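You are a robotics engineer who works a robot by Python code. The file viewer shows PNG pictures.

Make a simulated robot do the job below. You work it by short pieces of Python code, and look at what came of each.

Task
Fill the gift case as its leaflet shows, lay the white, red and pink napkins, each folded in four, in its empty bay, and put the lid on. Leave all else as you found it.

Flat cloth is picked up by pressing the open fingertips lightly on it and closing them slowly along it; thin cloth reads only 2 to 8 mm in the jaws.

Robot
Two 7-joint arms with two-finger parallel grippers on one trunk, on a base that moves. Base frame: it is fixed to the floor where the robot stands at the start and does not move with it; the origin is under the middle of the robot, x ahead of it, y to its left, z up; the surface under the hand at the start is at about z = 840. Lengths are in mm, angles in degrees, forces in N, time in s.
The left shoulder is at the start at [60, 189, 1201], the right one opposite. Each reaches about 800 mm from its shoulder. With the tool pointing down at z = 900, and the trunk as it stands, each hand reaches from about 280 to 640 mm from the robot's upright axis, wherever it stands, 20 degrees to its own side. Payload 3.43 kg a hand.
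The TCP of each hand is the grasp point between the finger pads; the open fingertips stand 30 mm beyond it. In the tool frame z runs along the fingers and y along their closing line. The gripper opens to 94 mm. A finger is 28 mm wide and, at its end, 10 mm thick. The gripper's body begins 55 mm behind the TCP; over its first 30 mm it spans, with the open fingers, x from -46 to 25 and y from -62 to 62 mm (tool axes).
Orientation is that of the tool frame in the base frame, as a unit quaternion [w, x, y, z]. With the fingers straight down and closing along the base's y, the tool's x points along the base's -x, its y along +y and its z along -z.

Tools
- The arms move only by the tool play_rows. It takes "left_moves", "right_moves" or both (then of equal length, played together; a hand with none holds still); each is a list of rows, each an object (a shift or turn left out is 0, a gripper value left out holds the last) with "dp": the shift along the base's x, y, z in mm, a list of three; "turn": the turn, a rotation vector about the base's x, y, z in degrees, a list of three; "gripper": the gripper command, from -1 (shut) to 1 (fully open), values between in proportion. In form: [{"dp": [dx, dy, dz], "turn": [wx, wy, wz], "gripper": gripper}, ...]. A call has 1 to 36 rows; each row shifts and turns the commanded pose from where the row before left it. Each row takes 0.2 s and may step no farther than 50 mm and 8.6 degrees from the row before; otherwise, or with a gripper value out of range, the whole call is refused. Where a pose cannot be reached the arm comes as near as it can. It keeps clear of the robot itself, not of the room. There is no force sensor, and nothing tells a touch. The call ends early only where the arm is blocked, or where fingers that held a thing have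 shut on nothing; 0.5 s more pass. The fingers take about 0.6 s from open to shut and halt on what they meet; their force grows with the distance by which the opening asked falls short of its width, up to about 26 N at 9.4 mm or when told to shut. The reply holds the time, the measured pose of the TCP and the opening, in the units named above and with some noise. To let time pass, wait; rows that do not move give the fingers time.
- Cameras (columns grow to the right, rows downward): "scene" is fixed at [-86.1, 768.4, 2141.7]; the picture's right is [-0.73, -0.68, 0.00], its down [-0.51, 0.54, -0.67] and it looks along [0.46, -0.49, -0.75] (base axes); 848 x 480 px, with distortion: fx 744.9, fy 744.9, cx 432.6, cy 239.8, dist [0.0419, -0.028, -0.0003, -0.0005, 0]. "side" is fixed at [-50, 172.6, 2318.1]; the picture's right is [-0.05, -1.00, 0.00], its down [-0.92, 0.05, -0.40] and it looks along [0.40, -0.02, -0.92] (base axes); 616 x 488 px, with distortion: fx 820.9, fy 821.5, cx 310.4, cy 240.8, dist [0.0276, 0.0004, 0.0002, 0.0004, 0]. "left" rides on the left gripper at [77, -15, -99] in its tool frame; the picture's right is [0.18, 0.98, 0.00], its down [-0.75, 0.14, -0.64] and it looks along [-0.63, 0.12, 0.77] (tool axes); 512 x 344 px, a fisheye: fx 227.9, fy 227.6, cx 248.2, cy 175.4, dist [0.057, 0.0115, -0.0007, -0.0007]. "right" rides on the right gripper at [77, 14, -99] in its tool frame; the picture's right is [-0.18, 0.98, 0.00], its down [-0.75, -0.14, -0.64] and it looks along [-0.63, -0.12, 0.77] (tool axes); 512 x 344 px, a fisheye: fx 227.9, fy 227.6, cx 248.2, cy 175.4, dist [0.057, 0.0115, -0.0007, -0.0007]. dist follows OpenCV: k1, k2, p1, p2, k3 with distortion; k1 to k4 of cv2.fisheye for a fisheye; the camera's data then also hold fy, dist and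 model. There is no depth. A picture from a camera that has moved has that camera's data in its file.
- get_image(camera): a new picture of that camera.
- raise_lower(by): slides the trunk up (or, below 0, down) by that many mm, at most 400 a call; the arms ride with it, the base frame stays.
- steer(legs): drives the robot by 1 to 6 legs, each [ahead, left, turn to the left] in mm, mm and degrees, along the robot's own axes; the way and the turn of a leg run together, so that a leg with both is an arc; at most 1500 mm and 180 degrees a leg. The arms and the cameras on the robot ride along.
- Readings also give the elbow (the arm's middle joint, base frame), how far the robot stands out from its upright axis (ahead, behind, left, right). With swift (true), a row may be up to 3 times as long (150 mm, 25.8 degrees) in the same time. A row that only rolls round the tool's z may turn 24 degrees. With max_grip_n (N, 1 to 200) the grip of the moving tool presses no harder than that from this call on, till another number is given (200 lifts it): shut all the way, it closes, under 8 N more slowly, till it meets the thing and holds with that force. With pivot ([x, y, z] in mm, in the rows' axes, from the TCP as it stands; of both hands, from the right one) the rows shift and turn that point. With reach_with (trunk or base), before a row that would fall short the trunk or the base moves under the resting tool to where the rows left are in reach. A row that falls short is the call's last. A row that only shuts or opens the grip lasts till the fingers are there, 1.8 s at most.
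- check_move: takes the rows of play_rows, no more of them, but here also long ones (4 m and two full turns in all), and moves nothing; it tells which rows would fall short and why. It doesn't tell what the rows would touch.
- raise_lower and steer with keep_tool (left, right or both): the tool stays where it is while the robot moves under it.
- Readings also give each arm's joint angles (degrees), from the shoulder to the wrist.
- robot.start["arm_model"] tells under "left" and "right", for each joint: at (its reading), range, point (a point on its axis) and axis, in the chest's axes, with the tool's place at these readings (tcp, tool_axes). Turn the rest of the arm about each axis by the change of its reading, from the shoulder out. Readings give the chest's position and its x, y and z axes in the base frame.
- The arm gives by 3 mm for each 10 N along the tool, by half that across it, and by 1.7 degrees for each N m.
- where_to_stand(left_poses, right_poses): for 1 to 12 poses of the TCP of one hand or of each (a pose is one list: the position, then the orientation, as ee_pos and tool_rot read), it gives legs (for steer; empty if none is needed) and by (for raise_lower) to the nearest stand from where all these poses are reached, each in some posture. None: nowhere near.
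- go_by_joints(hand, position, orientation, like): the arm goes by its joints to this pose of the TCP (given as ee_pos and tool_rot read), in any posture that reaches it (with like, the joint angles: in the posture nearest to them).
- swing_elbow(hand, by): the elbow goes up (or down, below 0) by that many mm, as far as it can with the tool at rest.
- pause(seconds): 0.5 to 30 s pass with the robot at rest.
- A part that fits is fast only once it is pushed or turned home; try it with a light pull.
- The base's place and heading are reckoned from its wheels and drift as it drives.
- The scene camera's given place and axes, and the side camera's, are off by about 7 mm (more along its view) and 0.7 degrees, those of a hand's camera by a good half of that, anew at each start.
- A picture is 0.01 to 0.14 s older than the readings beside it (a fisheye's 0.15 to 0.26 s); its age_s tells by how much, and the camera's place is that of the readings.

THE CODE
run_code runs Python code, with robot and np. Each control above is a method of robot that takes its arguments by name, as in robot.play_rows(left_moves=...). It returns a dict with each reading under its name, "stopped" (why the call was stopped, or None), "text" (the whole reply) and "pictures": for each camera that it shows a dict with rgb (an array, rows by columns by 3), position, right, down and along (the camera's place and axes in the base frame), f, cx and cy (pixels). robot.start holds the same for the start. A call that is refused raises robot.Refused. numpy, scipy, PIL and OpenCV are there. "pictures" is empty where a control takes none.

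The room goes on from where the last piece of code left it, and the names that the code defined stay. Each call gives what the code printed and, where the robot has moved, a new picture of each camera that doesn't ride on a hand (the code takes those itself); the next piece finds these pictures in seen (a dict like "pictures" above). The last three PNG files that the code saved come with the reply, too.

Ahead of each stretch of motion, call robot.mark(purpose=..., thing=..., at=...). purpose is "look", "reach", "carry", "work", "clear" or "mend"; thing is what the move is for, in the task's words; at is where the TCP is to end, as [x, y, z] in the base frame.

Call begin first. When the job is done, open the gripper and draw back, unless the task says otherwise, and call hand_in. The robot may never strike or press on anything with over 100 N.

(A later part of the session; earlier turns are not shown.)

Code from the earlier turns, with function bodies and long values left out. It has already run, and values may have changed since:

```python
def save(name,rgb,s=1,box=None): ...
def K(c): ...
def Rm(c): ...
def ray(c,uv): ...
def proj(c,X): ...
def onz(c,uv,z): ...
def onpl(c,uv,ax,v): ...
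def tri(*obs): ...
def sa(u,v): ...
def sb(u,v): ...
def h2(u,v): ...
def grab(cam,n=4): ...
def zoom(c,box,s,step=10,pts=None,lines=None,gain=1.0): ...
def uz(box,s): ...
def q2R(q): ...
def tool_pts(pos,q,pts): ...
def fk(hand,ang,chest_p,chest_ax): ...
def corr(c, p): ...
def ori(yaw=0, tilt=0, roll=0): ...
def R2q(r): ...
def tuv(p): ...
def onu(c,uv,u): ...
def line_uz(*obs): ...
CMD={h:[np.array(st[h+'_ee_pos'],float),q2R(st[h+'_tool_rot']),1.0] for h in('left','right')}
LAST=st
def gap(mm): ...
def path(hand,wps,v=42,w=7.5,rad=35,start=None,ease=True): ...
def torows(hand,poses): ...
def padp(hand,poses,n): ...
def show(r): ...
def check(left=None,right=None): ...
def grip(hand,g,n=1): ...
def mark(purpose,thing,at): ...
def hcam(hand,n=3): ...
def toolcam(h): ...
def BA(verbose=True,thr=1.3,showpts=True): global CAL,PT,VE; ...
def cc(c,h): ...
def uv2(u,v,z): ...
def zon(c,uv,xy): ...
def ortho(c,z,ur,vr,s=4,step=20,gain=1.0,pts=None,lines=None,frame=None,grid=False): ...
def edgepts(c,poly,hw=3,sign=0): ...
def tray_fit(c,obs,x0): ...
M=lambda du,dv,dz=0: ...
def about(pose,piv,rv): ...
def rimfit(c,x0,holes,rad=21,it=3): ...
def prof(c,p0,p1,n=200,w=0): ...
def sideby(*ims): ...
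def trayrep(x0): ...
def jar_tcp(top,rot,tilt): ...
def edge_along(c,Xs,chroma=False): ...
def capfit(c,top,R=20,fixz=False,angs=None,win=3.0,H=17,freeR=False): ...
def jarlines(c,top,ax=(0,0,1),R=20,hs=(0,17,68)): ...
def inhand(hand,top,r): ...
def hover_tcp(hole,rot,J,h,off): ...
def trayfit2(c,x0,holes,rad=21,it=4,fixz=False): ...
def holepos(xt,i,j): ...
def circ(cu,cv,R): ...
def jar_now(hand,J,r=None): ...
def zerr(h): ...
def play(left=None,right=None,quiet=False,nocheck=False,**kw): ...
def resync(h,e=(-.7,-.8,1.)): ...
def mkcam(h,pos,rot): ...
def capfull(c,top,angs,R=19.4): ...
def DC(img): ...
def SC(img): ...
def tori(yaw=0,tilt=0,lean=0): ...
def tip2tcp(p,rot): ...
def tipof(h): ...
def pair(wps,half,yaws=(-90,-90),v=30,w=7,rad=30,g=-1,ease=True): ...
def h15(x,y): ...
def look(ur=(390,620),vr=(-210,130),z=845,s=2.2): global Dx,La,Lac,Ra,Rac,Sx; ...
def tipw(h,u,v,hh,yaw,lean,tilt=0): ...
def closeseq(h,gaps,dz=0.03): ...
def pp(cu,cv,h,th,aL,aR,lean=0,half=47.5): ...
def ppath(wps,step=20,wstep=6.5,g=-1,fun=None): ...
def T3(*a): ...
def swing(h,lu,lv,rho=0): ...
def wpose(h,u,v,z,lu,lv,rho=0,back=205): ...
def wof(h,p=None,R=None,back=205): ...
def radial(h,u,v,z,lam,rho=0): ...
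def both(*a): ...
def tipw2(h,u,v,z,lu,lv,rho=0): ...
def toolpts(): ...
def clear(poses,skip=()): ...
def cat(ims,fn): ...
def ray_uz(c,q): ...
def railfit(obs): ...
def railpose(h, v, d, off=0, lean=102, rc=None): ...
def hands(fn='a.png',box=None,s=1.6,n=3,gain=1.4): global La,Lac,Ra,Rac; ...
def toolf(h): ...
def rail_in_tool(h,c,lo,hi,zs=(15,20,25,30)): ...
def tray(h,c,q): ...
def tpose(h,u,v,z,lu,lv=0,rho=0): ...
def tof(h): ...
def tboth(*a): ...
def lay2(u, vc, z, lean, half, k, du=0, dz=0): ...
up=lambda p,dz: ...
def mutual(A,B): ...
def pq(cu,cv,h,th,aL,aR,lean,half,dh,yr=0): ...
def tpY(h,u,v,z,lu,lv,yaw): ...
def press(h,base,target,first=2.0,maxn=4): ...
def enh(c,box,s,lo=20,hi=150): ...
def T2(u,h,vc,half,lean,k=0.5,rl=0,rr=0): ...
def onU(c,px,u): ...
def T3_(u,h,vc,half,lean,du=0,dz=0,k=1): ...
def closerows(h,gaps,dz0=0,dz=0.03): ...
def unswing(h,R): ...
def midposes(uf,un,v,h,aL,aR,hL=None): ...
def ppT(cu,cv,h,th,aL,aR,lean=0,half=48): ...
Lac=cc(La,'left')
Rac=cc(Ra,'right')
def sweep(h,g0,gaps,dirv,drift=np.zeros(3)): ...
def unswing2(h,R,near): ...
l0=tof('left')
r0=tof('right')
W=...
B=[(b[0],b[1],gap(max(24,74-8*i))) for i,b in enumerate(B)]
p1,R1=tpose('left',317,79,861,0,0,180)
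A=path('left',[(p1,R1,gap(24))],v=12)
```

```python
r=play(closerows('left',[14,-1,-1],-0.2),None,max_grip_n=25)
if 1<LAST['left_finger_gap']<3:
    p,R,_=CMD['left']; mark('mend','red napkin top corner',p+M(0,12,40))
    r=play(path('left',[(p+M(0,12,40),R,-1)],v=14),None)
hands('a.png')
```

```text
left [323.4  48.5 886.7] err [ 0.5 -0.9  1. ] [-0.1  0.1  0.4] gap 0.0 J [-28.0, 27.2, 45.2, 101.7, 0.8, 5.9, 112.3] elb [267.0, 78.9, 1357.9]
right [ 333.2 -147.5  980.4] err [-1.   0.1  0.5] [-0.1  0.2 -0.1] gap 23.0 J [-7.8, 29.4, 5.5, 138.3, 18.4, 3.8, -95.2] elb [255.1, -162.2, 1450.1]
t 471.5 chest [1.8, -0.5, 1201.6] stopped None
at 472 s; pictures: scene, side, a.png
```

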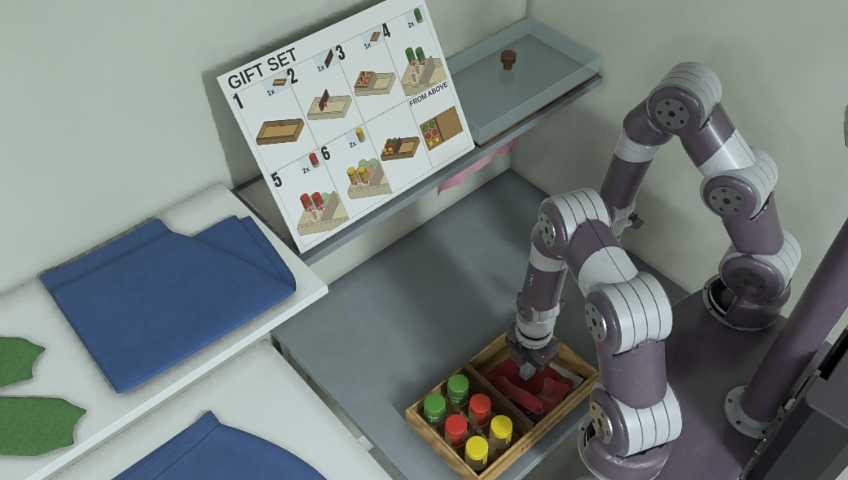

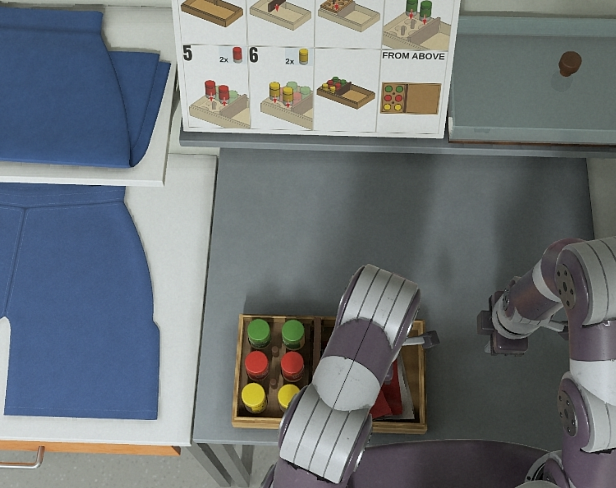

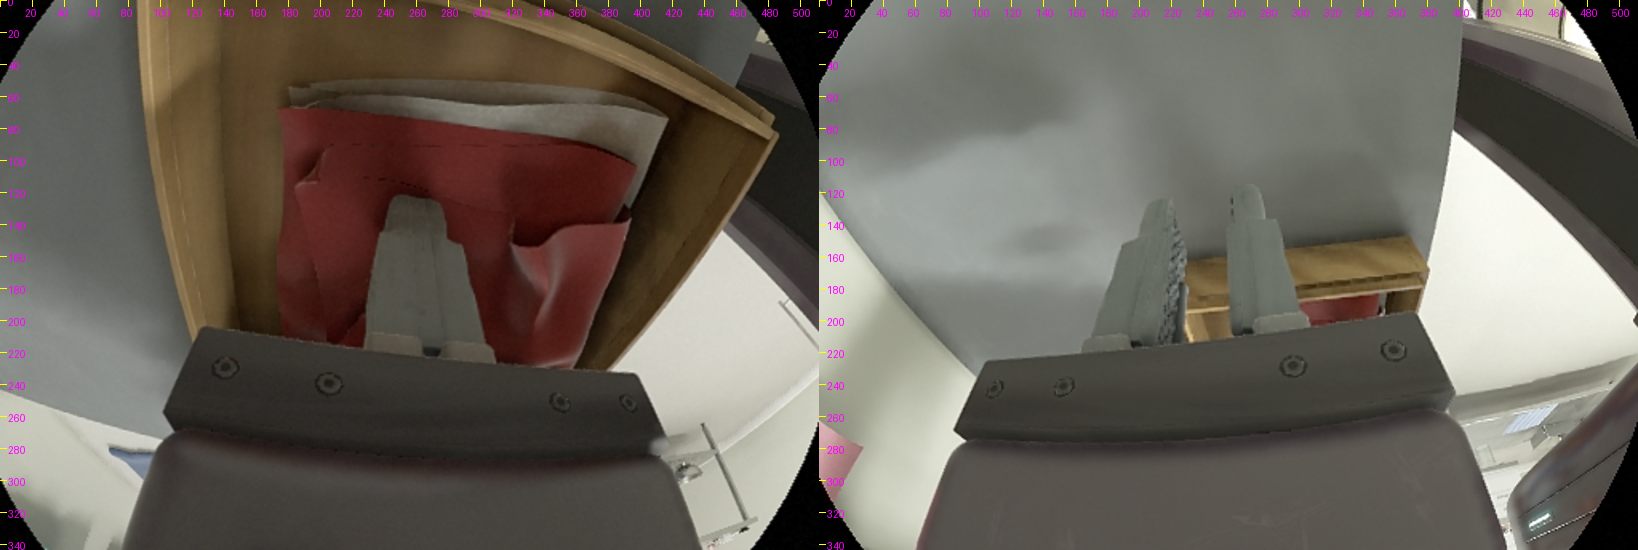

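```python
p,R,_=CMD['left']
A=[(p+M(0,0,3),R,gap(32)),(p+M(0,0,3.1),R,gap(32)),(p+M(0,0,3.2),R,gap(32)),(p+M(0,0,-0.9),R,gap(32))]
r=play(A,None,max_grip_n=25)
for gs in ([28],[24],[19],[14]):
    r=play(closerows('left',gs,-0.02),None,max_grip_n=25,quiet=True); print(LAST['left_finger_gap'],round(zerr('left'),1),LAST['time_s'])
hands('a.png')
cat([enh(Lac,(170,60,340,200),6,10,130)],'b.png')
```

```text
left [323.3  49.  886.6] err [ 0.4 -0.4  1.8] [-0.1  0.1  0. ] gap 31.8 J [-27.9, 27.3, 45.2, 101.6, 0.8, 5.9, 111.8] elb [267.0, 78.9, 1357.9]
right [ 332.8 -147.5  980.5] err [-1.4  0.1  0.6] [-0.1  0.2 -0.1] gap 23.0 J [-7.8, 29.5, 5.5, 138.2, 18.4, 3.8, -95.2] elb [256.0, -162.2, 1450.0]
t 472.8 chest [1.1, -0.5, 1201.7] stopped None
28.2 1.6 473.3
24.5 1.5 473.9
18.9 1.4 474.5
14.2 1.3 475.1
at 475 s; pictures: scene, side, a.png, b.png
```

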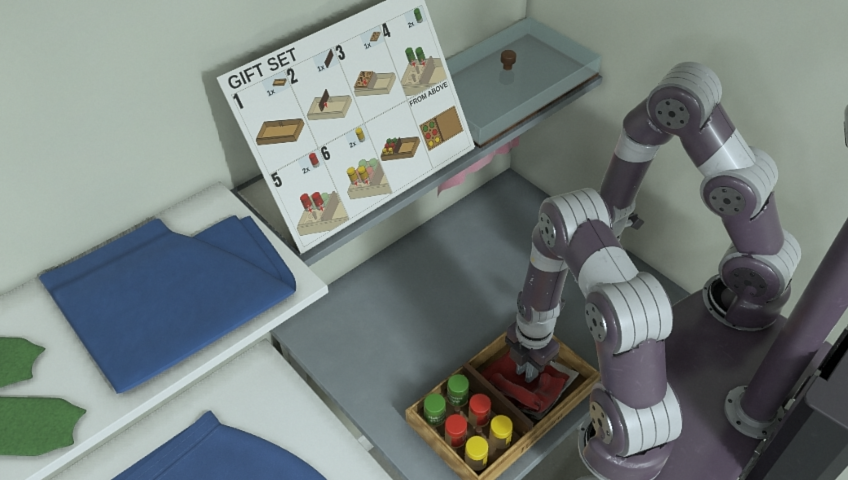

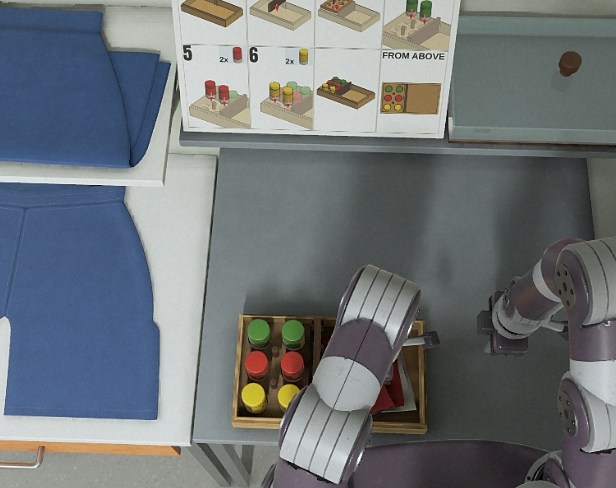

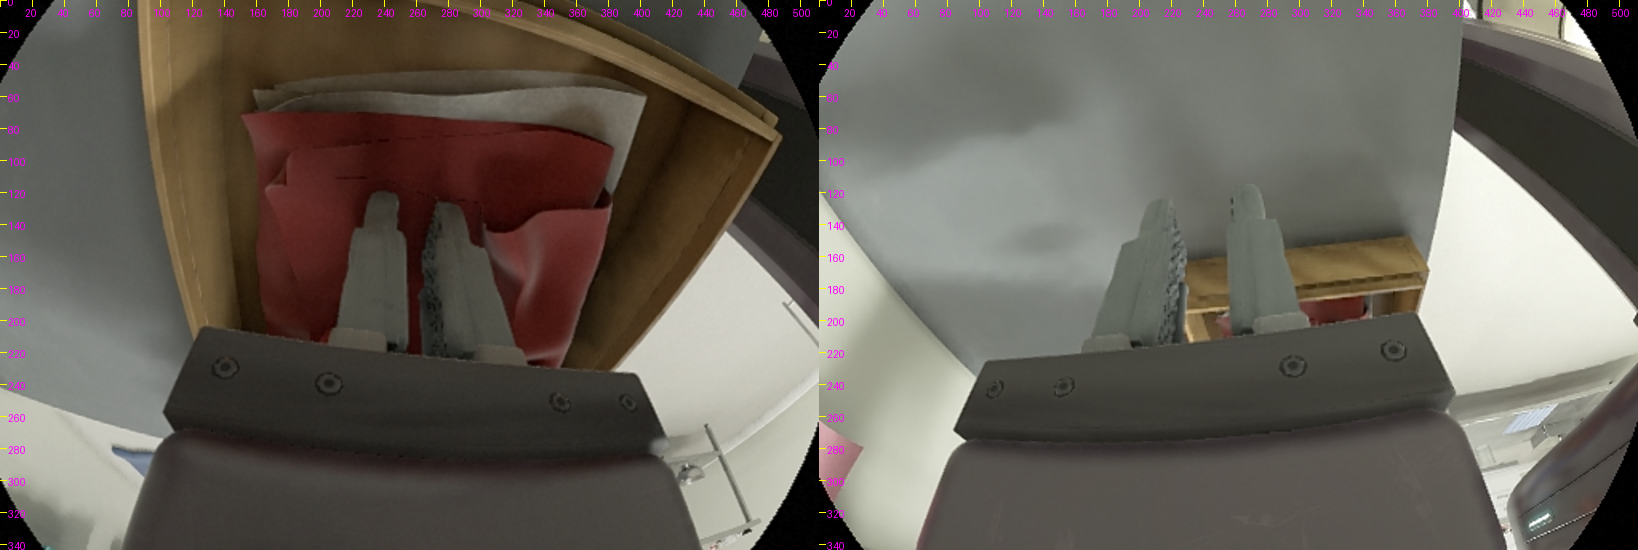

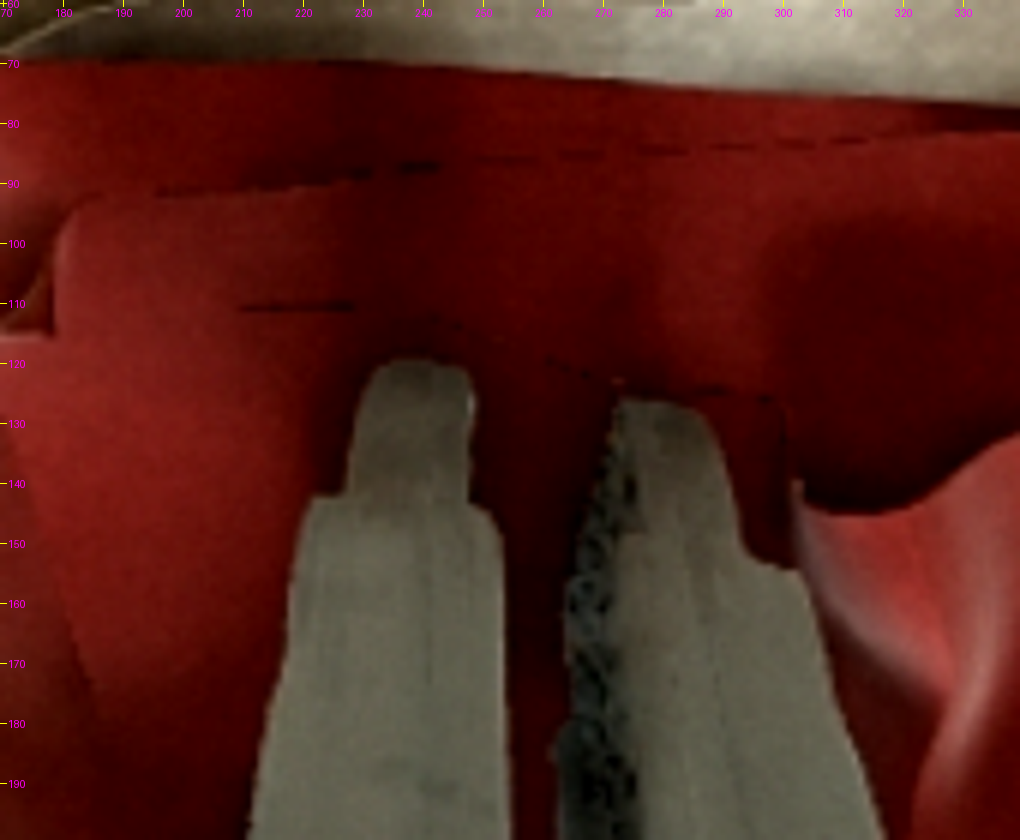

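```python
p1,R1=tpose('left',318,80,860,-2,0,180); p2,R2=tpose('left',318,80,854.6,-2,0,180)
A=[(CMD['left'][0]+M(0,0,5),CMD['left'][1],gap(14)),(p1,R1,gap(34)),(p1+M(0,0,.1),R1,gap(34)),(p1+M(0,0,.2),R1,gap(34)),(p2,R2,gap(34))]
r=play(A,None,max_grip_n=25)
for gs in ([30],[25]):
    r=play(closerows('left',gs,-0.02),None,max_grip_n=25,quiet=True); print(LAST['left_finger_gap'],round(zerr('left'),1),LAST['time_s'])
hands('a.png')
cat([enh(Lac,(150,60,340,200),6,10,130)],'b.png')
```

```text
left [325.2  49.7 887.1] err [ 0.1 -0.5  2.5] [-0.3 -0.2 -0. ] gap 34.1 J [-27.1, 28.0, 44.6, 100.3, 5.4, 8.7, 106.6] elb [269.8, 80.9, 1357.1]
right [ 333.1 -147.4  980.4] err [-1.1  0.2  0.5] [-0.1  0.2 -0.1] gap 23.0 J [-7.8, 29.5, 5.5, 138.2, 18.3, 3.8, -95.2] elb [256.0, -162.2, 1450.0]
t 476.9 chest [1.2, -0.3, 1201.7] stopped None
30.1 2.3 477.4
25.4 2.3 478.3
at 478 s; pictures: scene, side, a.png, b.png
```

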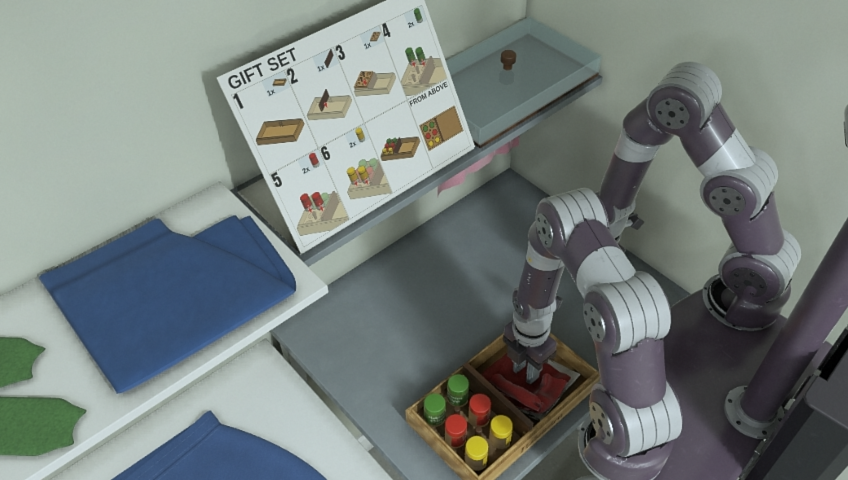

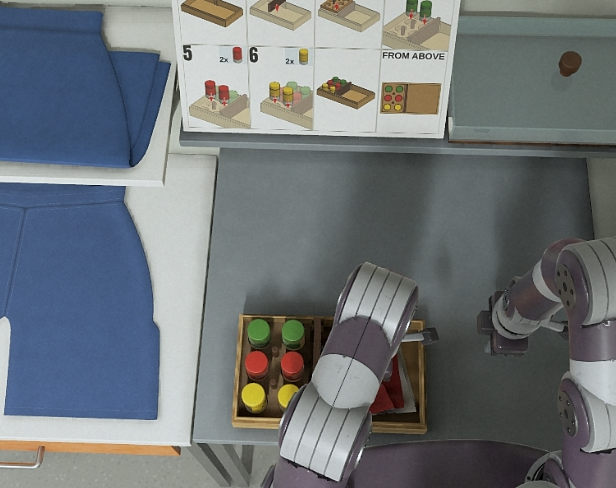

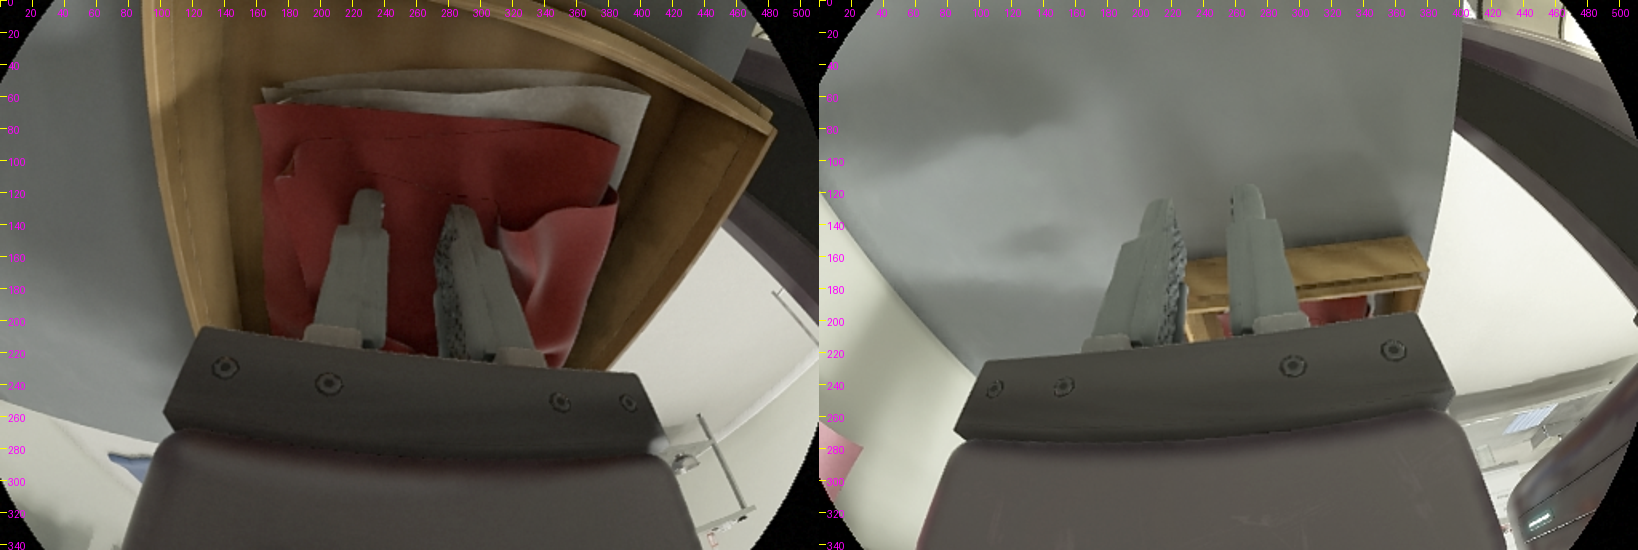

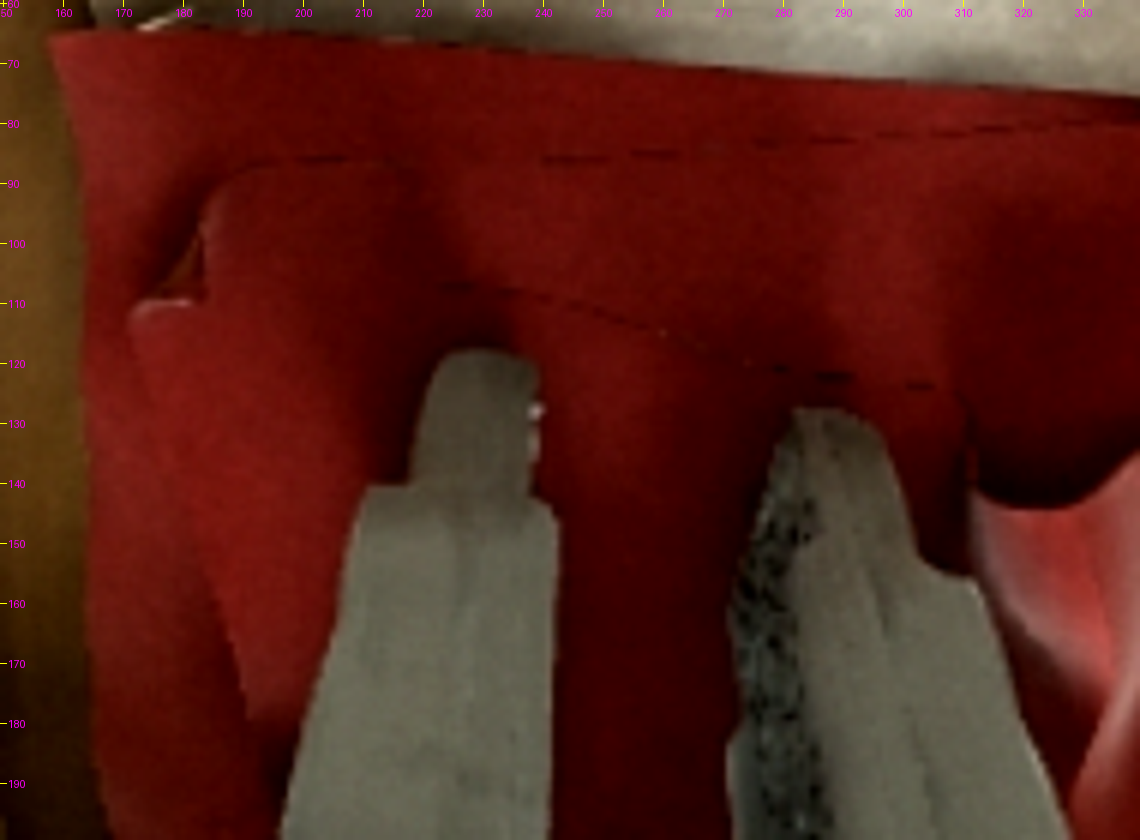

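```python
p2,R2=tpose('left',318,80,854.0,-0.9,0,180)
r=play([(p2,R2,gap(25))],None,max_grip_n=25)
for gs in ([21],[17]):
    r=play(closerows('left',gs,-0.02),None,max_grip_n=25,quiet=True); print(LAST['left_finger_gap'],round(zerr('left'),1),LAST['time_s'])
hands('a.png')
cat([enh(Lac,(150,60,340,200),6,10,130)],'b.png')
```

```text
left [325.8  49.6 886.6] err [ 1.3 -0.6  2.6] [-0.1 -0.3 -0.1] gap 25.4 J [-27.5, 27.9, 44.5, 101.2, 2.6, 6.8, 109.6] elb [269.0, 80.0, 1357.0]
right [ 333.  -147.6  980.5] err [-1.2 -0.   0.6] [-0.1  0.2 -0.1] gap 23.0 J [-7.8, 29.4, 5.5, 138.2, 18.4, 3.8, -95.2] elb [256.0, -162.2, 1450.0]
t 478.7 chest [1.4, -0.6, 1201.6] stopped None
19.2 2.4 479.6
16.6 2.4 480.2
at 480 s; pictures: scene, side, a.png, b.png
```

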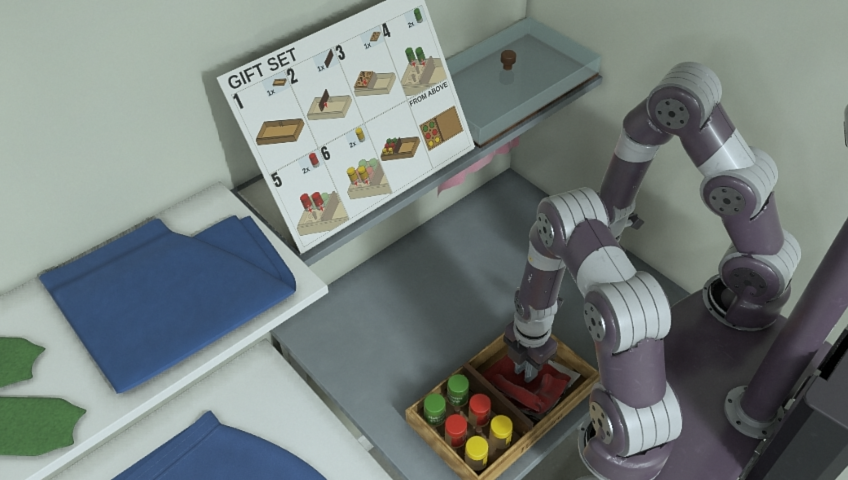

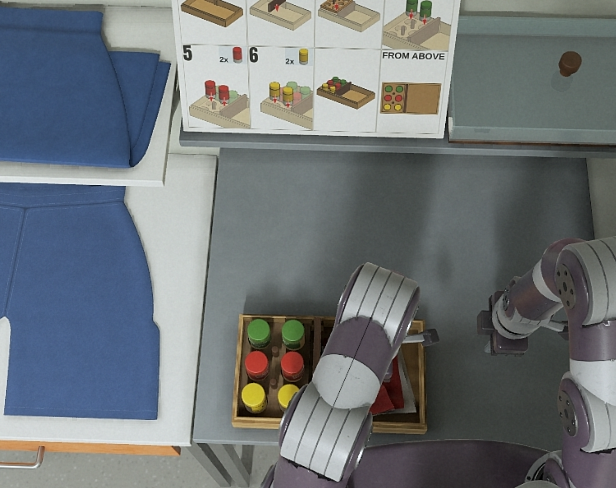

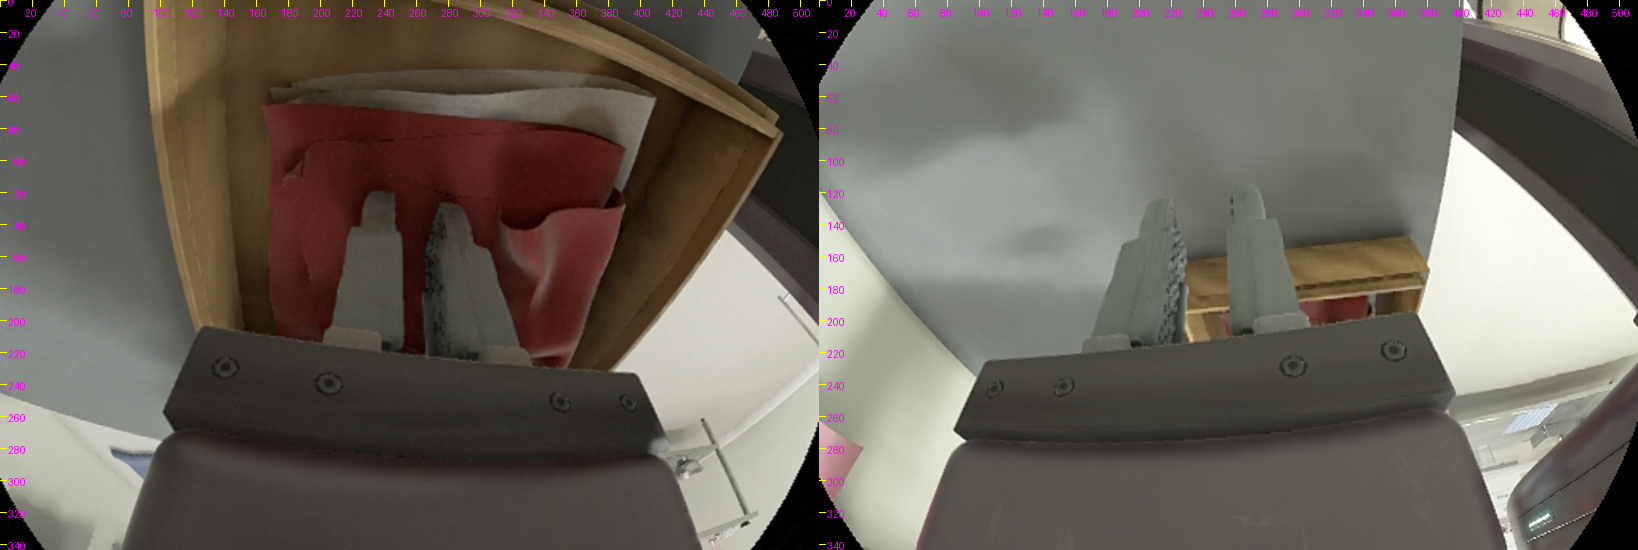

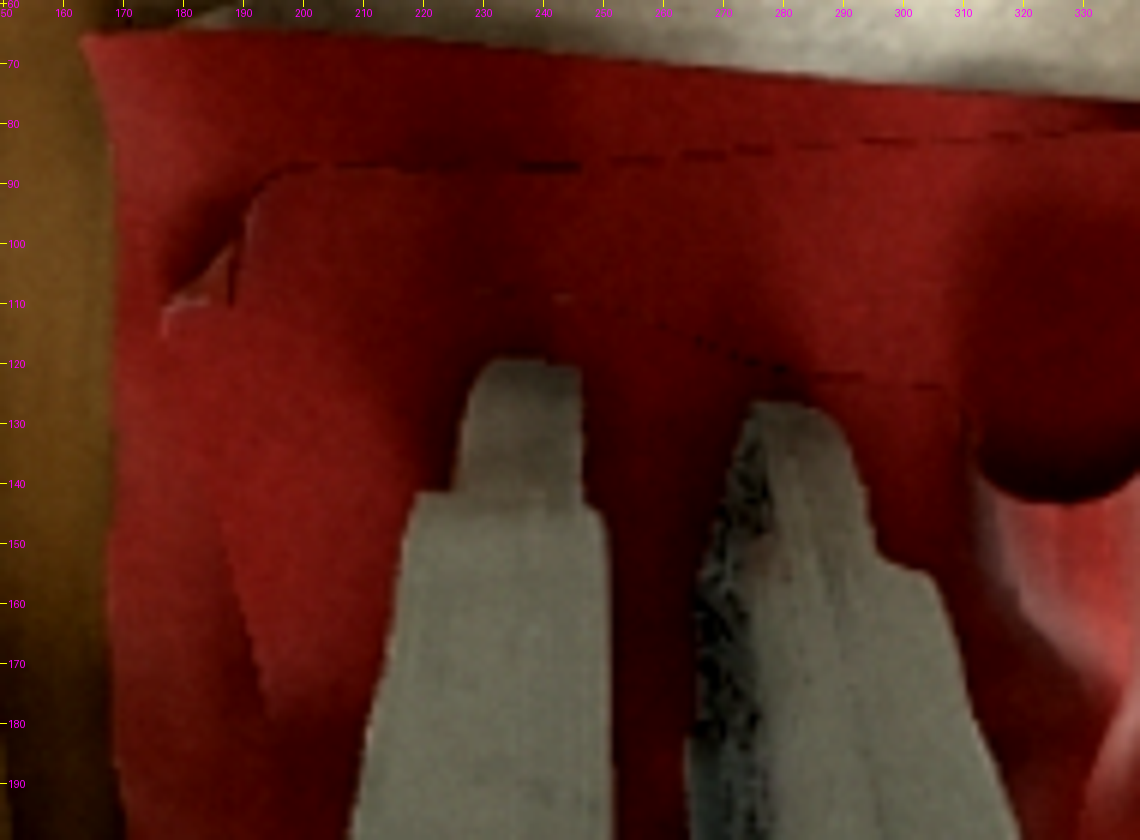

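```python
l0=np.r_[tuv(tipof('left')),unswing2('left',CMD['left'][1],180)]; R_=tuple(tof('right'))
W=[tuple(l0)+R_,(319,81,880,0,0,172)+R_,(323,86,892,0,0,130)+R_,(326,89,885,0,0,90)+R_]
A,B=ppath(W,step=14,wstep=8.3,g=gap(32),fun=tboth)
A=[(a[0],a[1],gap(17 if i<2 else 32)) for i,a in enumerate(A)]
print(len(A),check(A,None))
mark('mend','red napkin top corner',A[-1][0])
r=play(A,None,max_grip_n=25)
hands('a.png')
cat([ortho(Lac,866,(250,410),(10,190),5,10,gain=1.8)],'b.png')
```

```text
15 every row is in reach
left [333.5  58.5 915.6] err [ 0.7 -0.   0.6] [0.2 0.2 0.1] gap 32.3 J [-25.6, 23.9, 41.2, 105.3, -0.6, 9.8, 20.9] elb [260.9, 92.9, 1382.0]
right [ 333.2 -147.5  980.4] err [-1.   0.1  0.5] [-0.1  0.2 -0.1] gap 23.0 J [-7.8, 29.4, 5.5, 138.3, 18.4, 3.8, -95.2] elb [255.1, -162.2, 1450.1]
t 483.7 chest [1.8, -0.5, 1201.6] stopped None
at 484 s; pictures: scene, side, a.png, b.png
```

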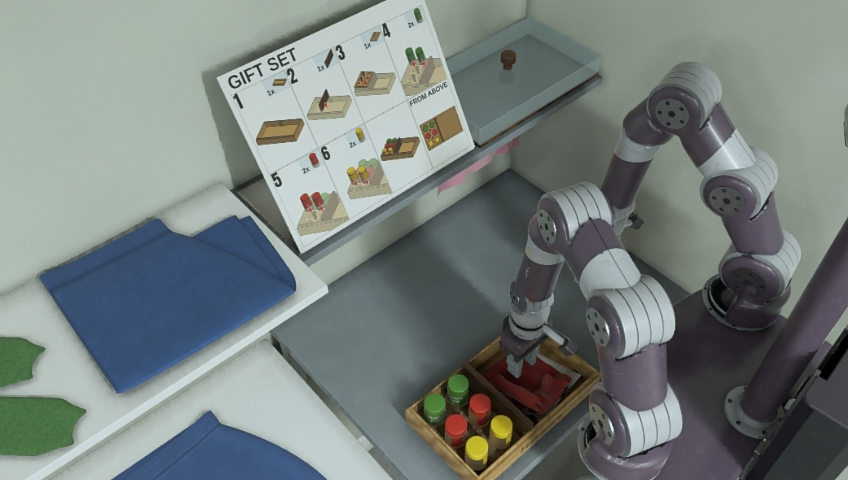

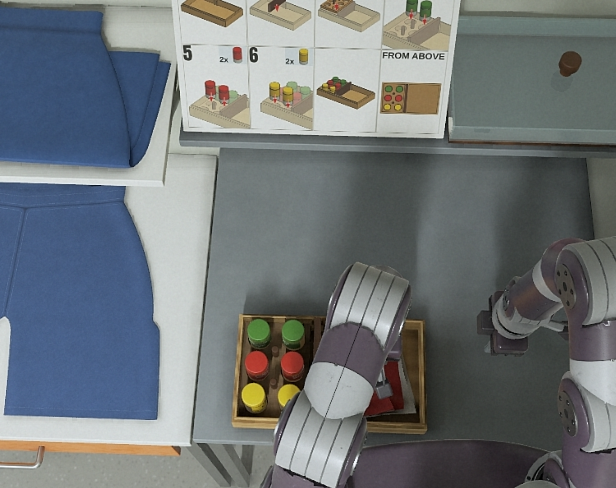

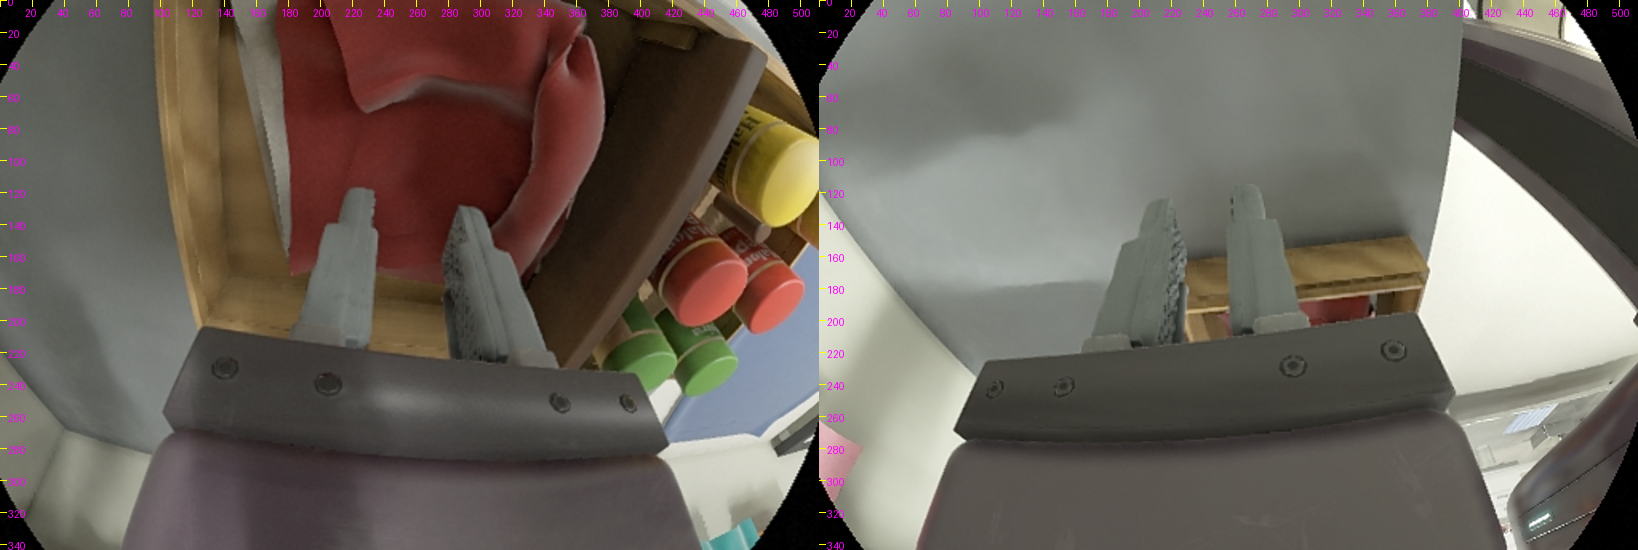

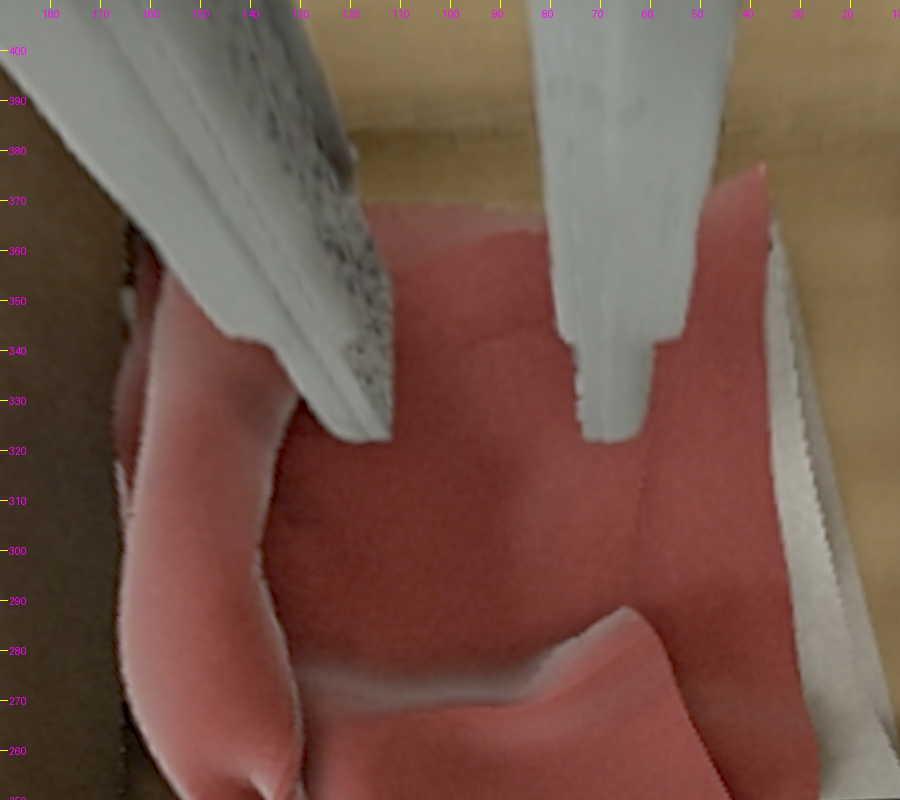

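```python
p1,R1=tpose('left',323,88,855.0,0,0.3,90)
A=path('left',[(p1,R1,gap(32))],v=9)
mark('reach','red napkin top corner',p1)
r=play(A,None,max_grip_n=25)
for gs in ([28],[24],[19]):
    r=play(closerows('left',gs,-0.02),None,max_grip_n=25,quiet=True); print(LAST['left_finger_gap'],round(zerr('left'),1),LAST['time_s'])
hands('a.png')
cat([enh(Lac,(150,60,340,200),6,10,130)],'b.png')
```

```text
left [330.5  57.4 886.5] err [ 0.8 -0.2  1.5] [-0.2  0.1  0.1] gap 32.3 J [-26.0, 28.6, 43.2, 102.3, -0.8, 5.9, 21.7] elb [274.0, 84.8, 1358.2]
right [ 333.3 -147.   979.9] err [-0.9  0.6 -0. ] [-0.1  0.2 -0.1] gap 23.0 J [-7.9, 29.6, 5.6, 138.1, 18.4, 3.7, -95.2] elb [256.0, -161.9, 1449.9]
t 485.1 chest [1.4, -0.4, 1201.6] stopped None
25.8 1.5 485.8
23.7 1.2 486.4
19.0 1.5 487.0
at 487 s; pictures: scene, side, a.png, b.png
```

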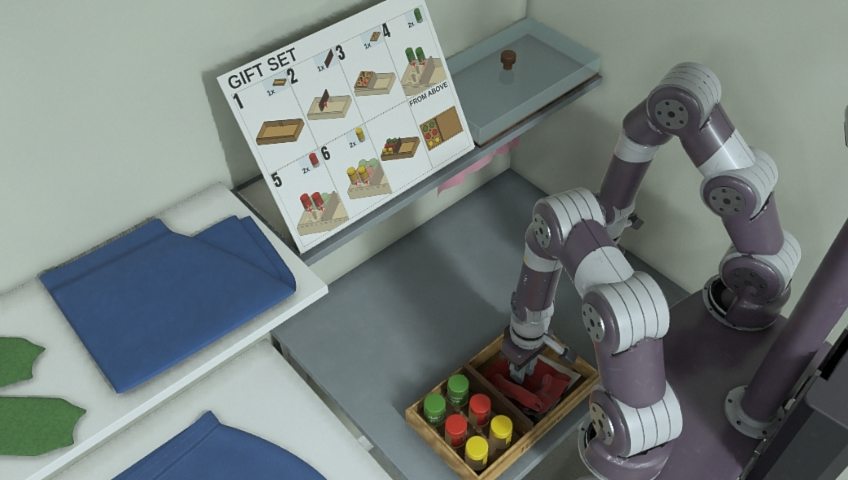

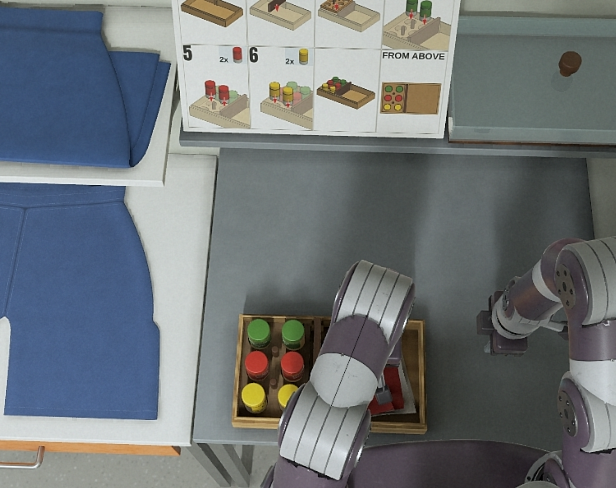

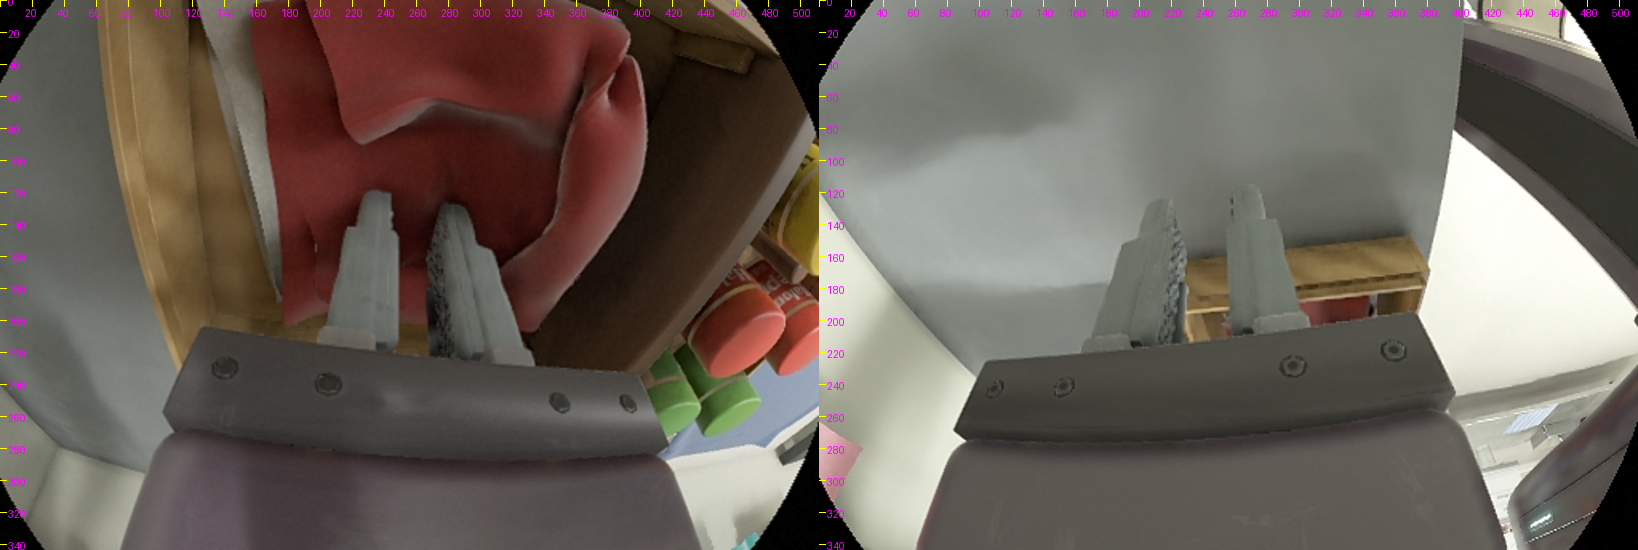

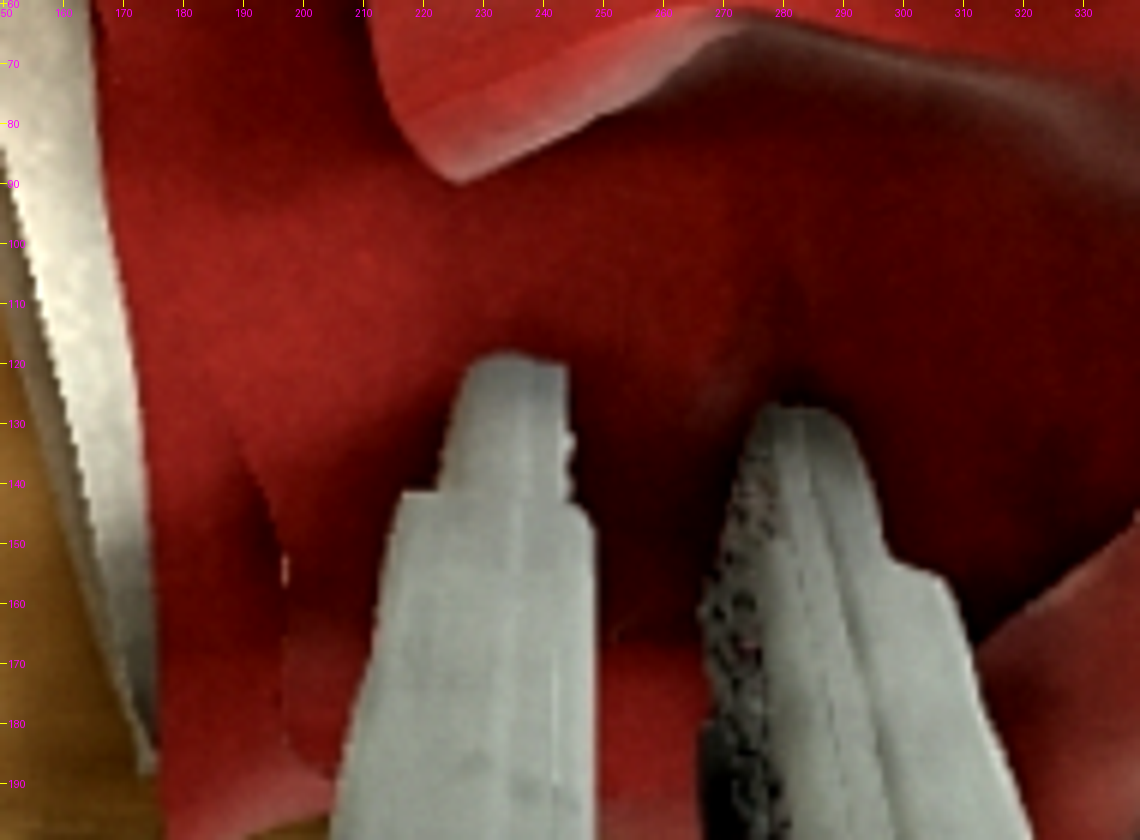

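```python
for gs in ([14],[-1,-1]):
    r=play(closerows('left',gs,-0.2),None,max_grip_n=25,quiet=True); print(LAST['left_finger_gap'],round(zerr('left'),1),LAST['time_s'])
    if gs==[14]: hands('a.png'); im1=enh(Lac,(190,80,320,200),6,10,130)
hands('a.png')
cat([im1,enh(Lac,(190,80,320,200),6,10,130)],'b.png')
```

```text
14.6 1.4 487.6
7.4 1.9 493.0
at 493 s; pictures: scene, side, a.png, b.png
```

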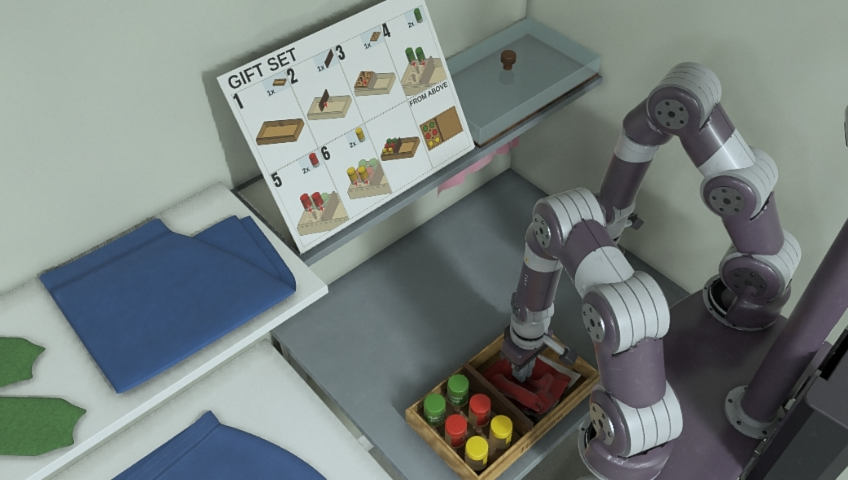

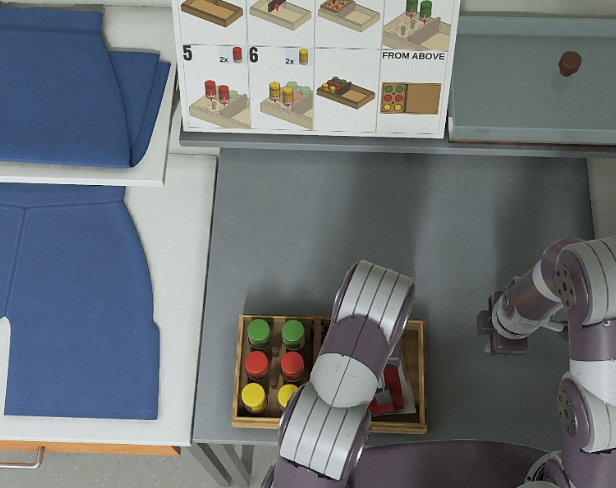

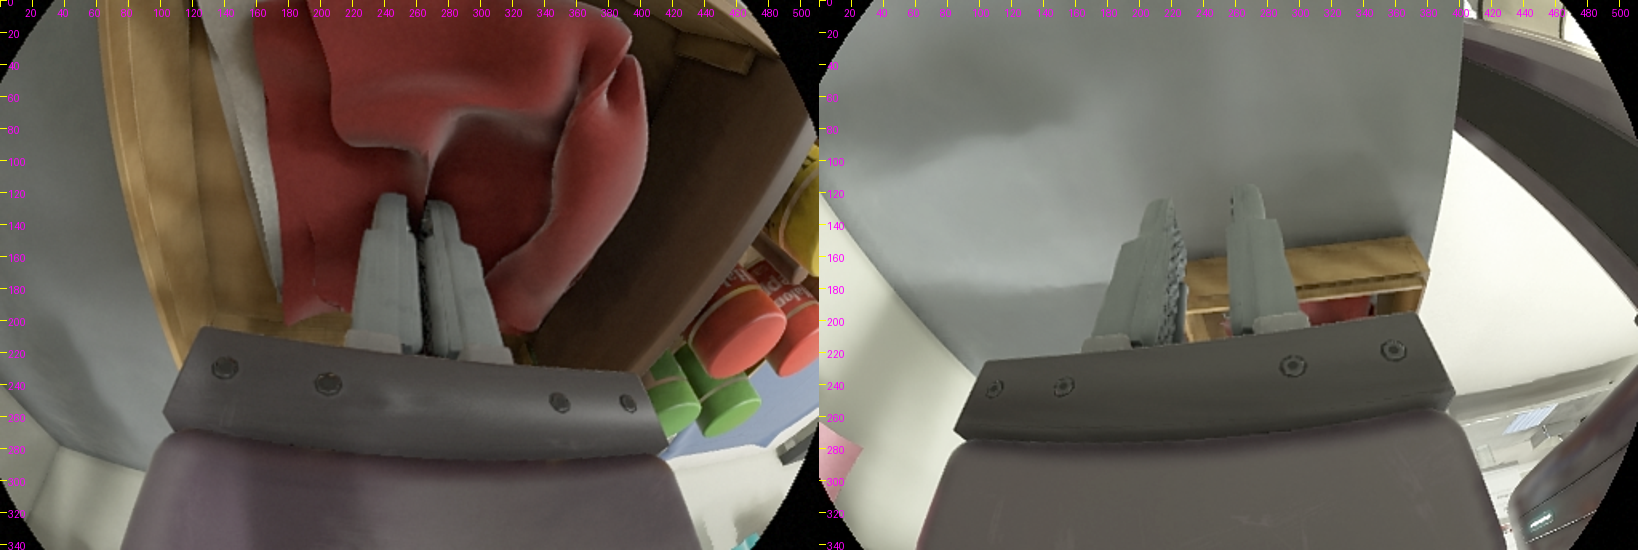

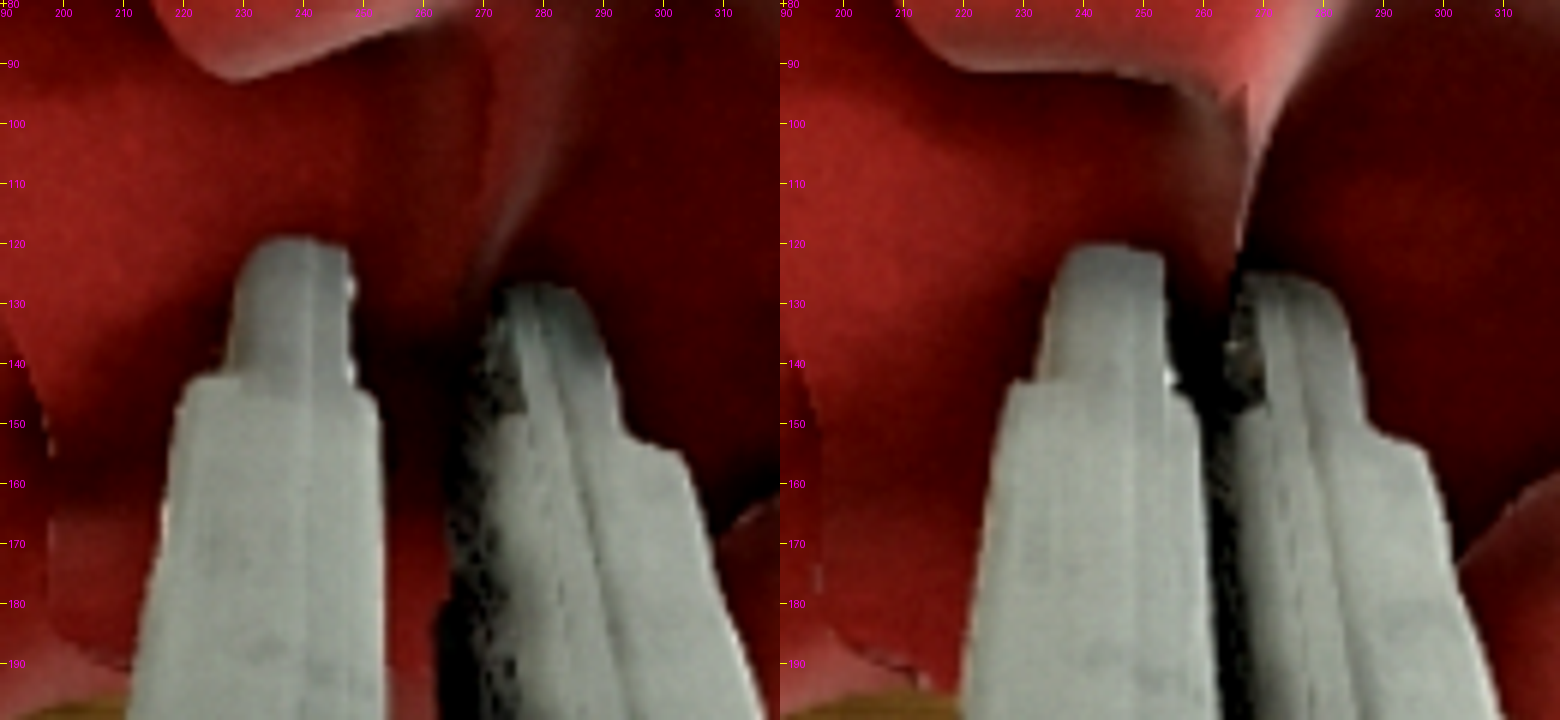

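```python
p,R,_=CMD['left']; mark('mend','red napkin top corner',p+M(0,0,35))
r=play(path('left',[(p+M(0,0,35),R,-1)],v=12),None)
hands('a.png'); Sx=grab('scene',6)
cat([enh(SC(Sx),(460,310,610,430),6,10,140),enh(Rac,(200,150,390,230),4,10,190)],'b.png')
```

```text
left [330.1  57.9 920. ] err [0.4 0.3 0.5] [-0.1  0.1  0.1] gap 1.8 J [-26.0, 22.7, 41.3, 106.2, -1.0, 9.9, 21.8] elb [257.1, 92.9, 1387.2]
right [ 333.7 -147.   979.9] err [-0.5  0.6 -0. ] [-0.1  0.2 -0.1] gap 23.0 J [-7.9, 29.5, 5.6, 138.1, 18.5, 3.8, -95.2] elb [256.0, -161.9, 1449.9]
t 494.2 chest [1.8, -0.4, 1201.6] stopped None
at 494 s; pictures: scene, side, a.png, b.png
```

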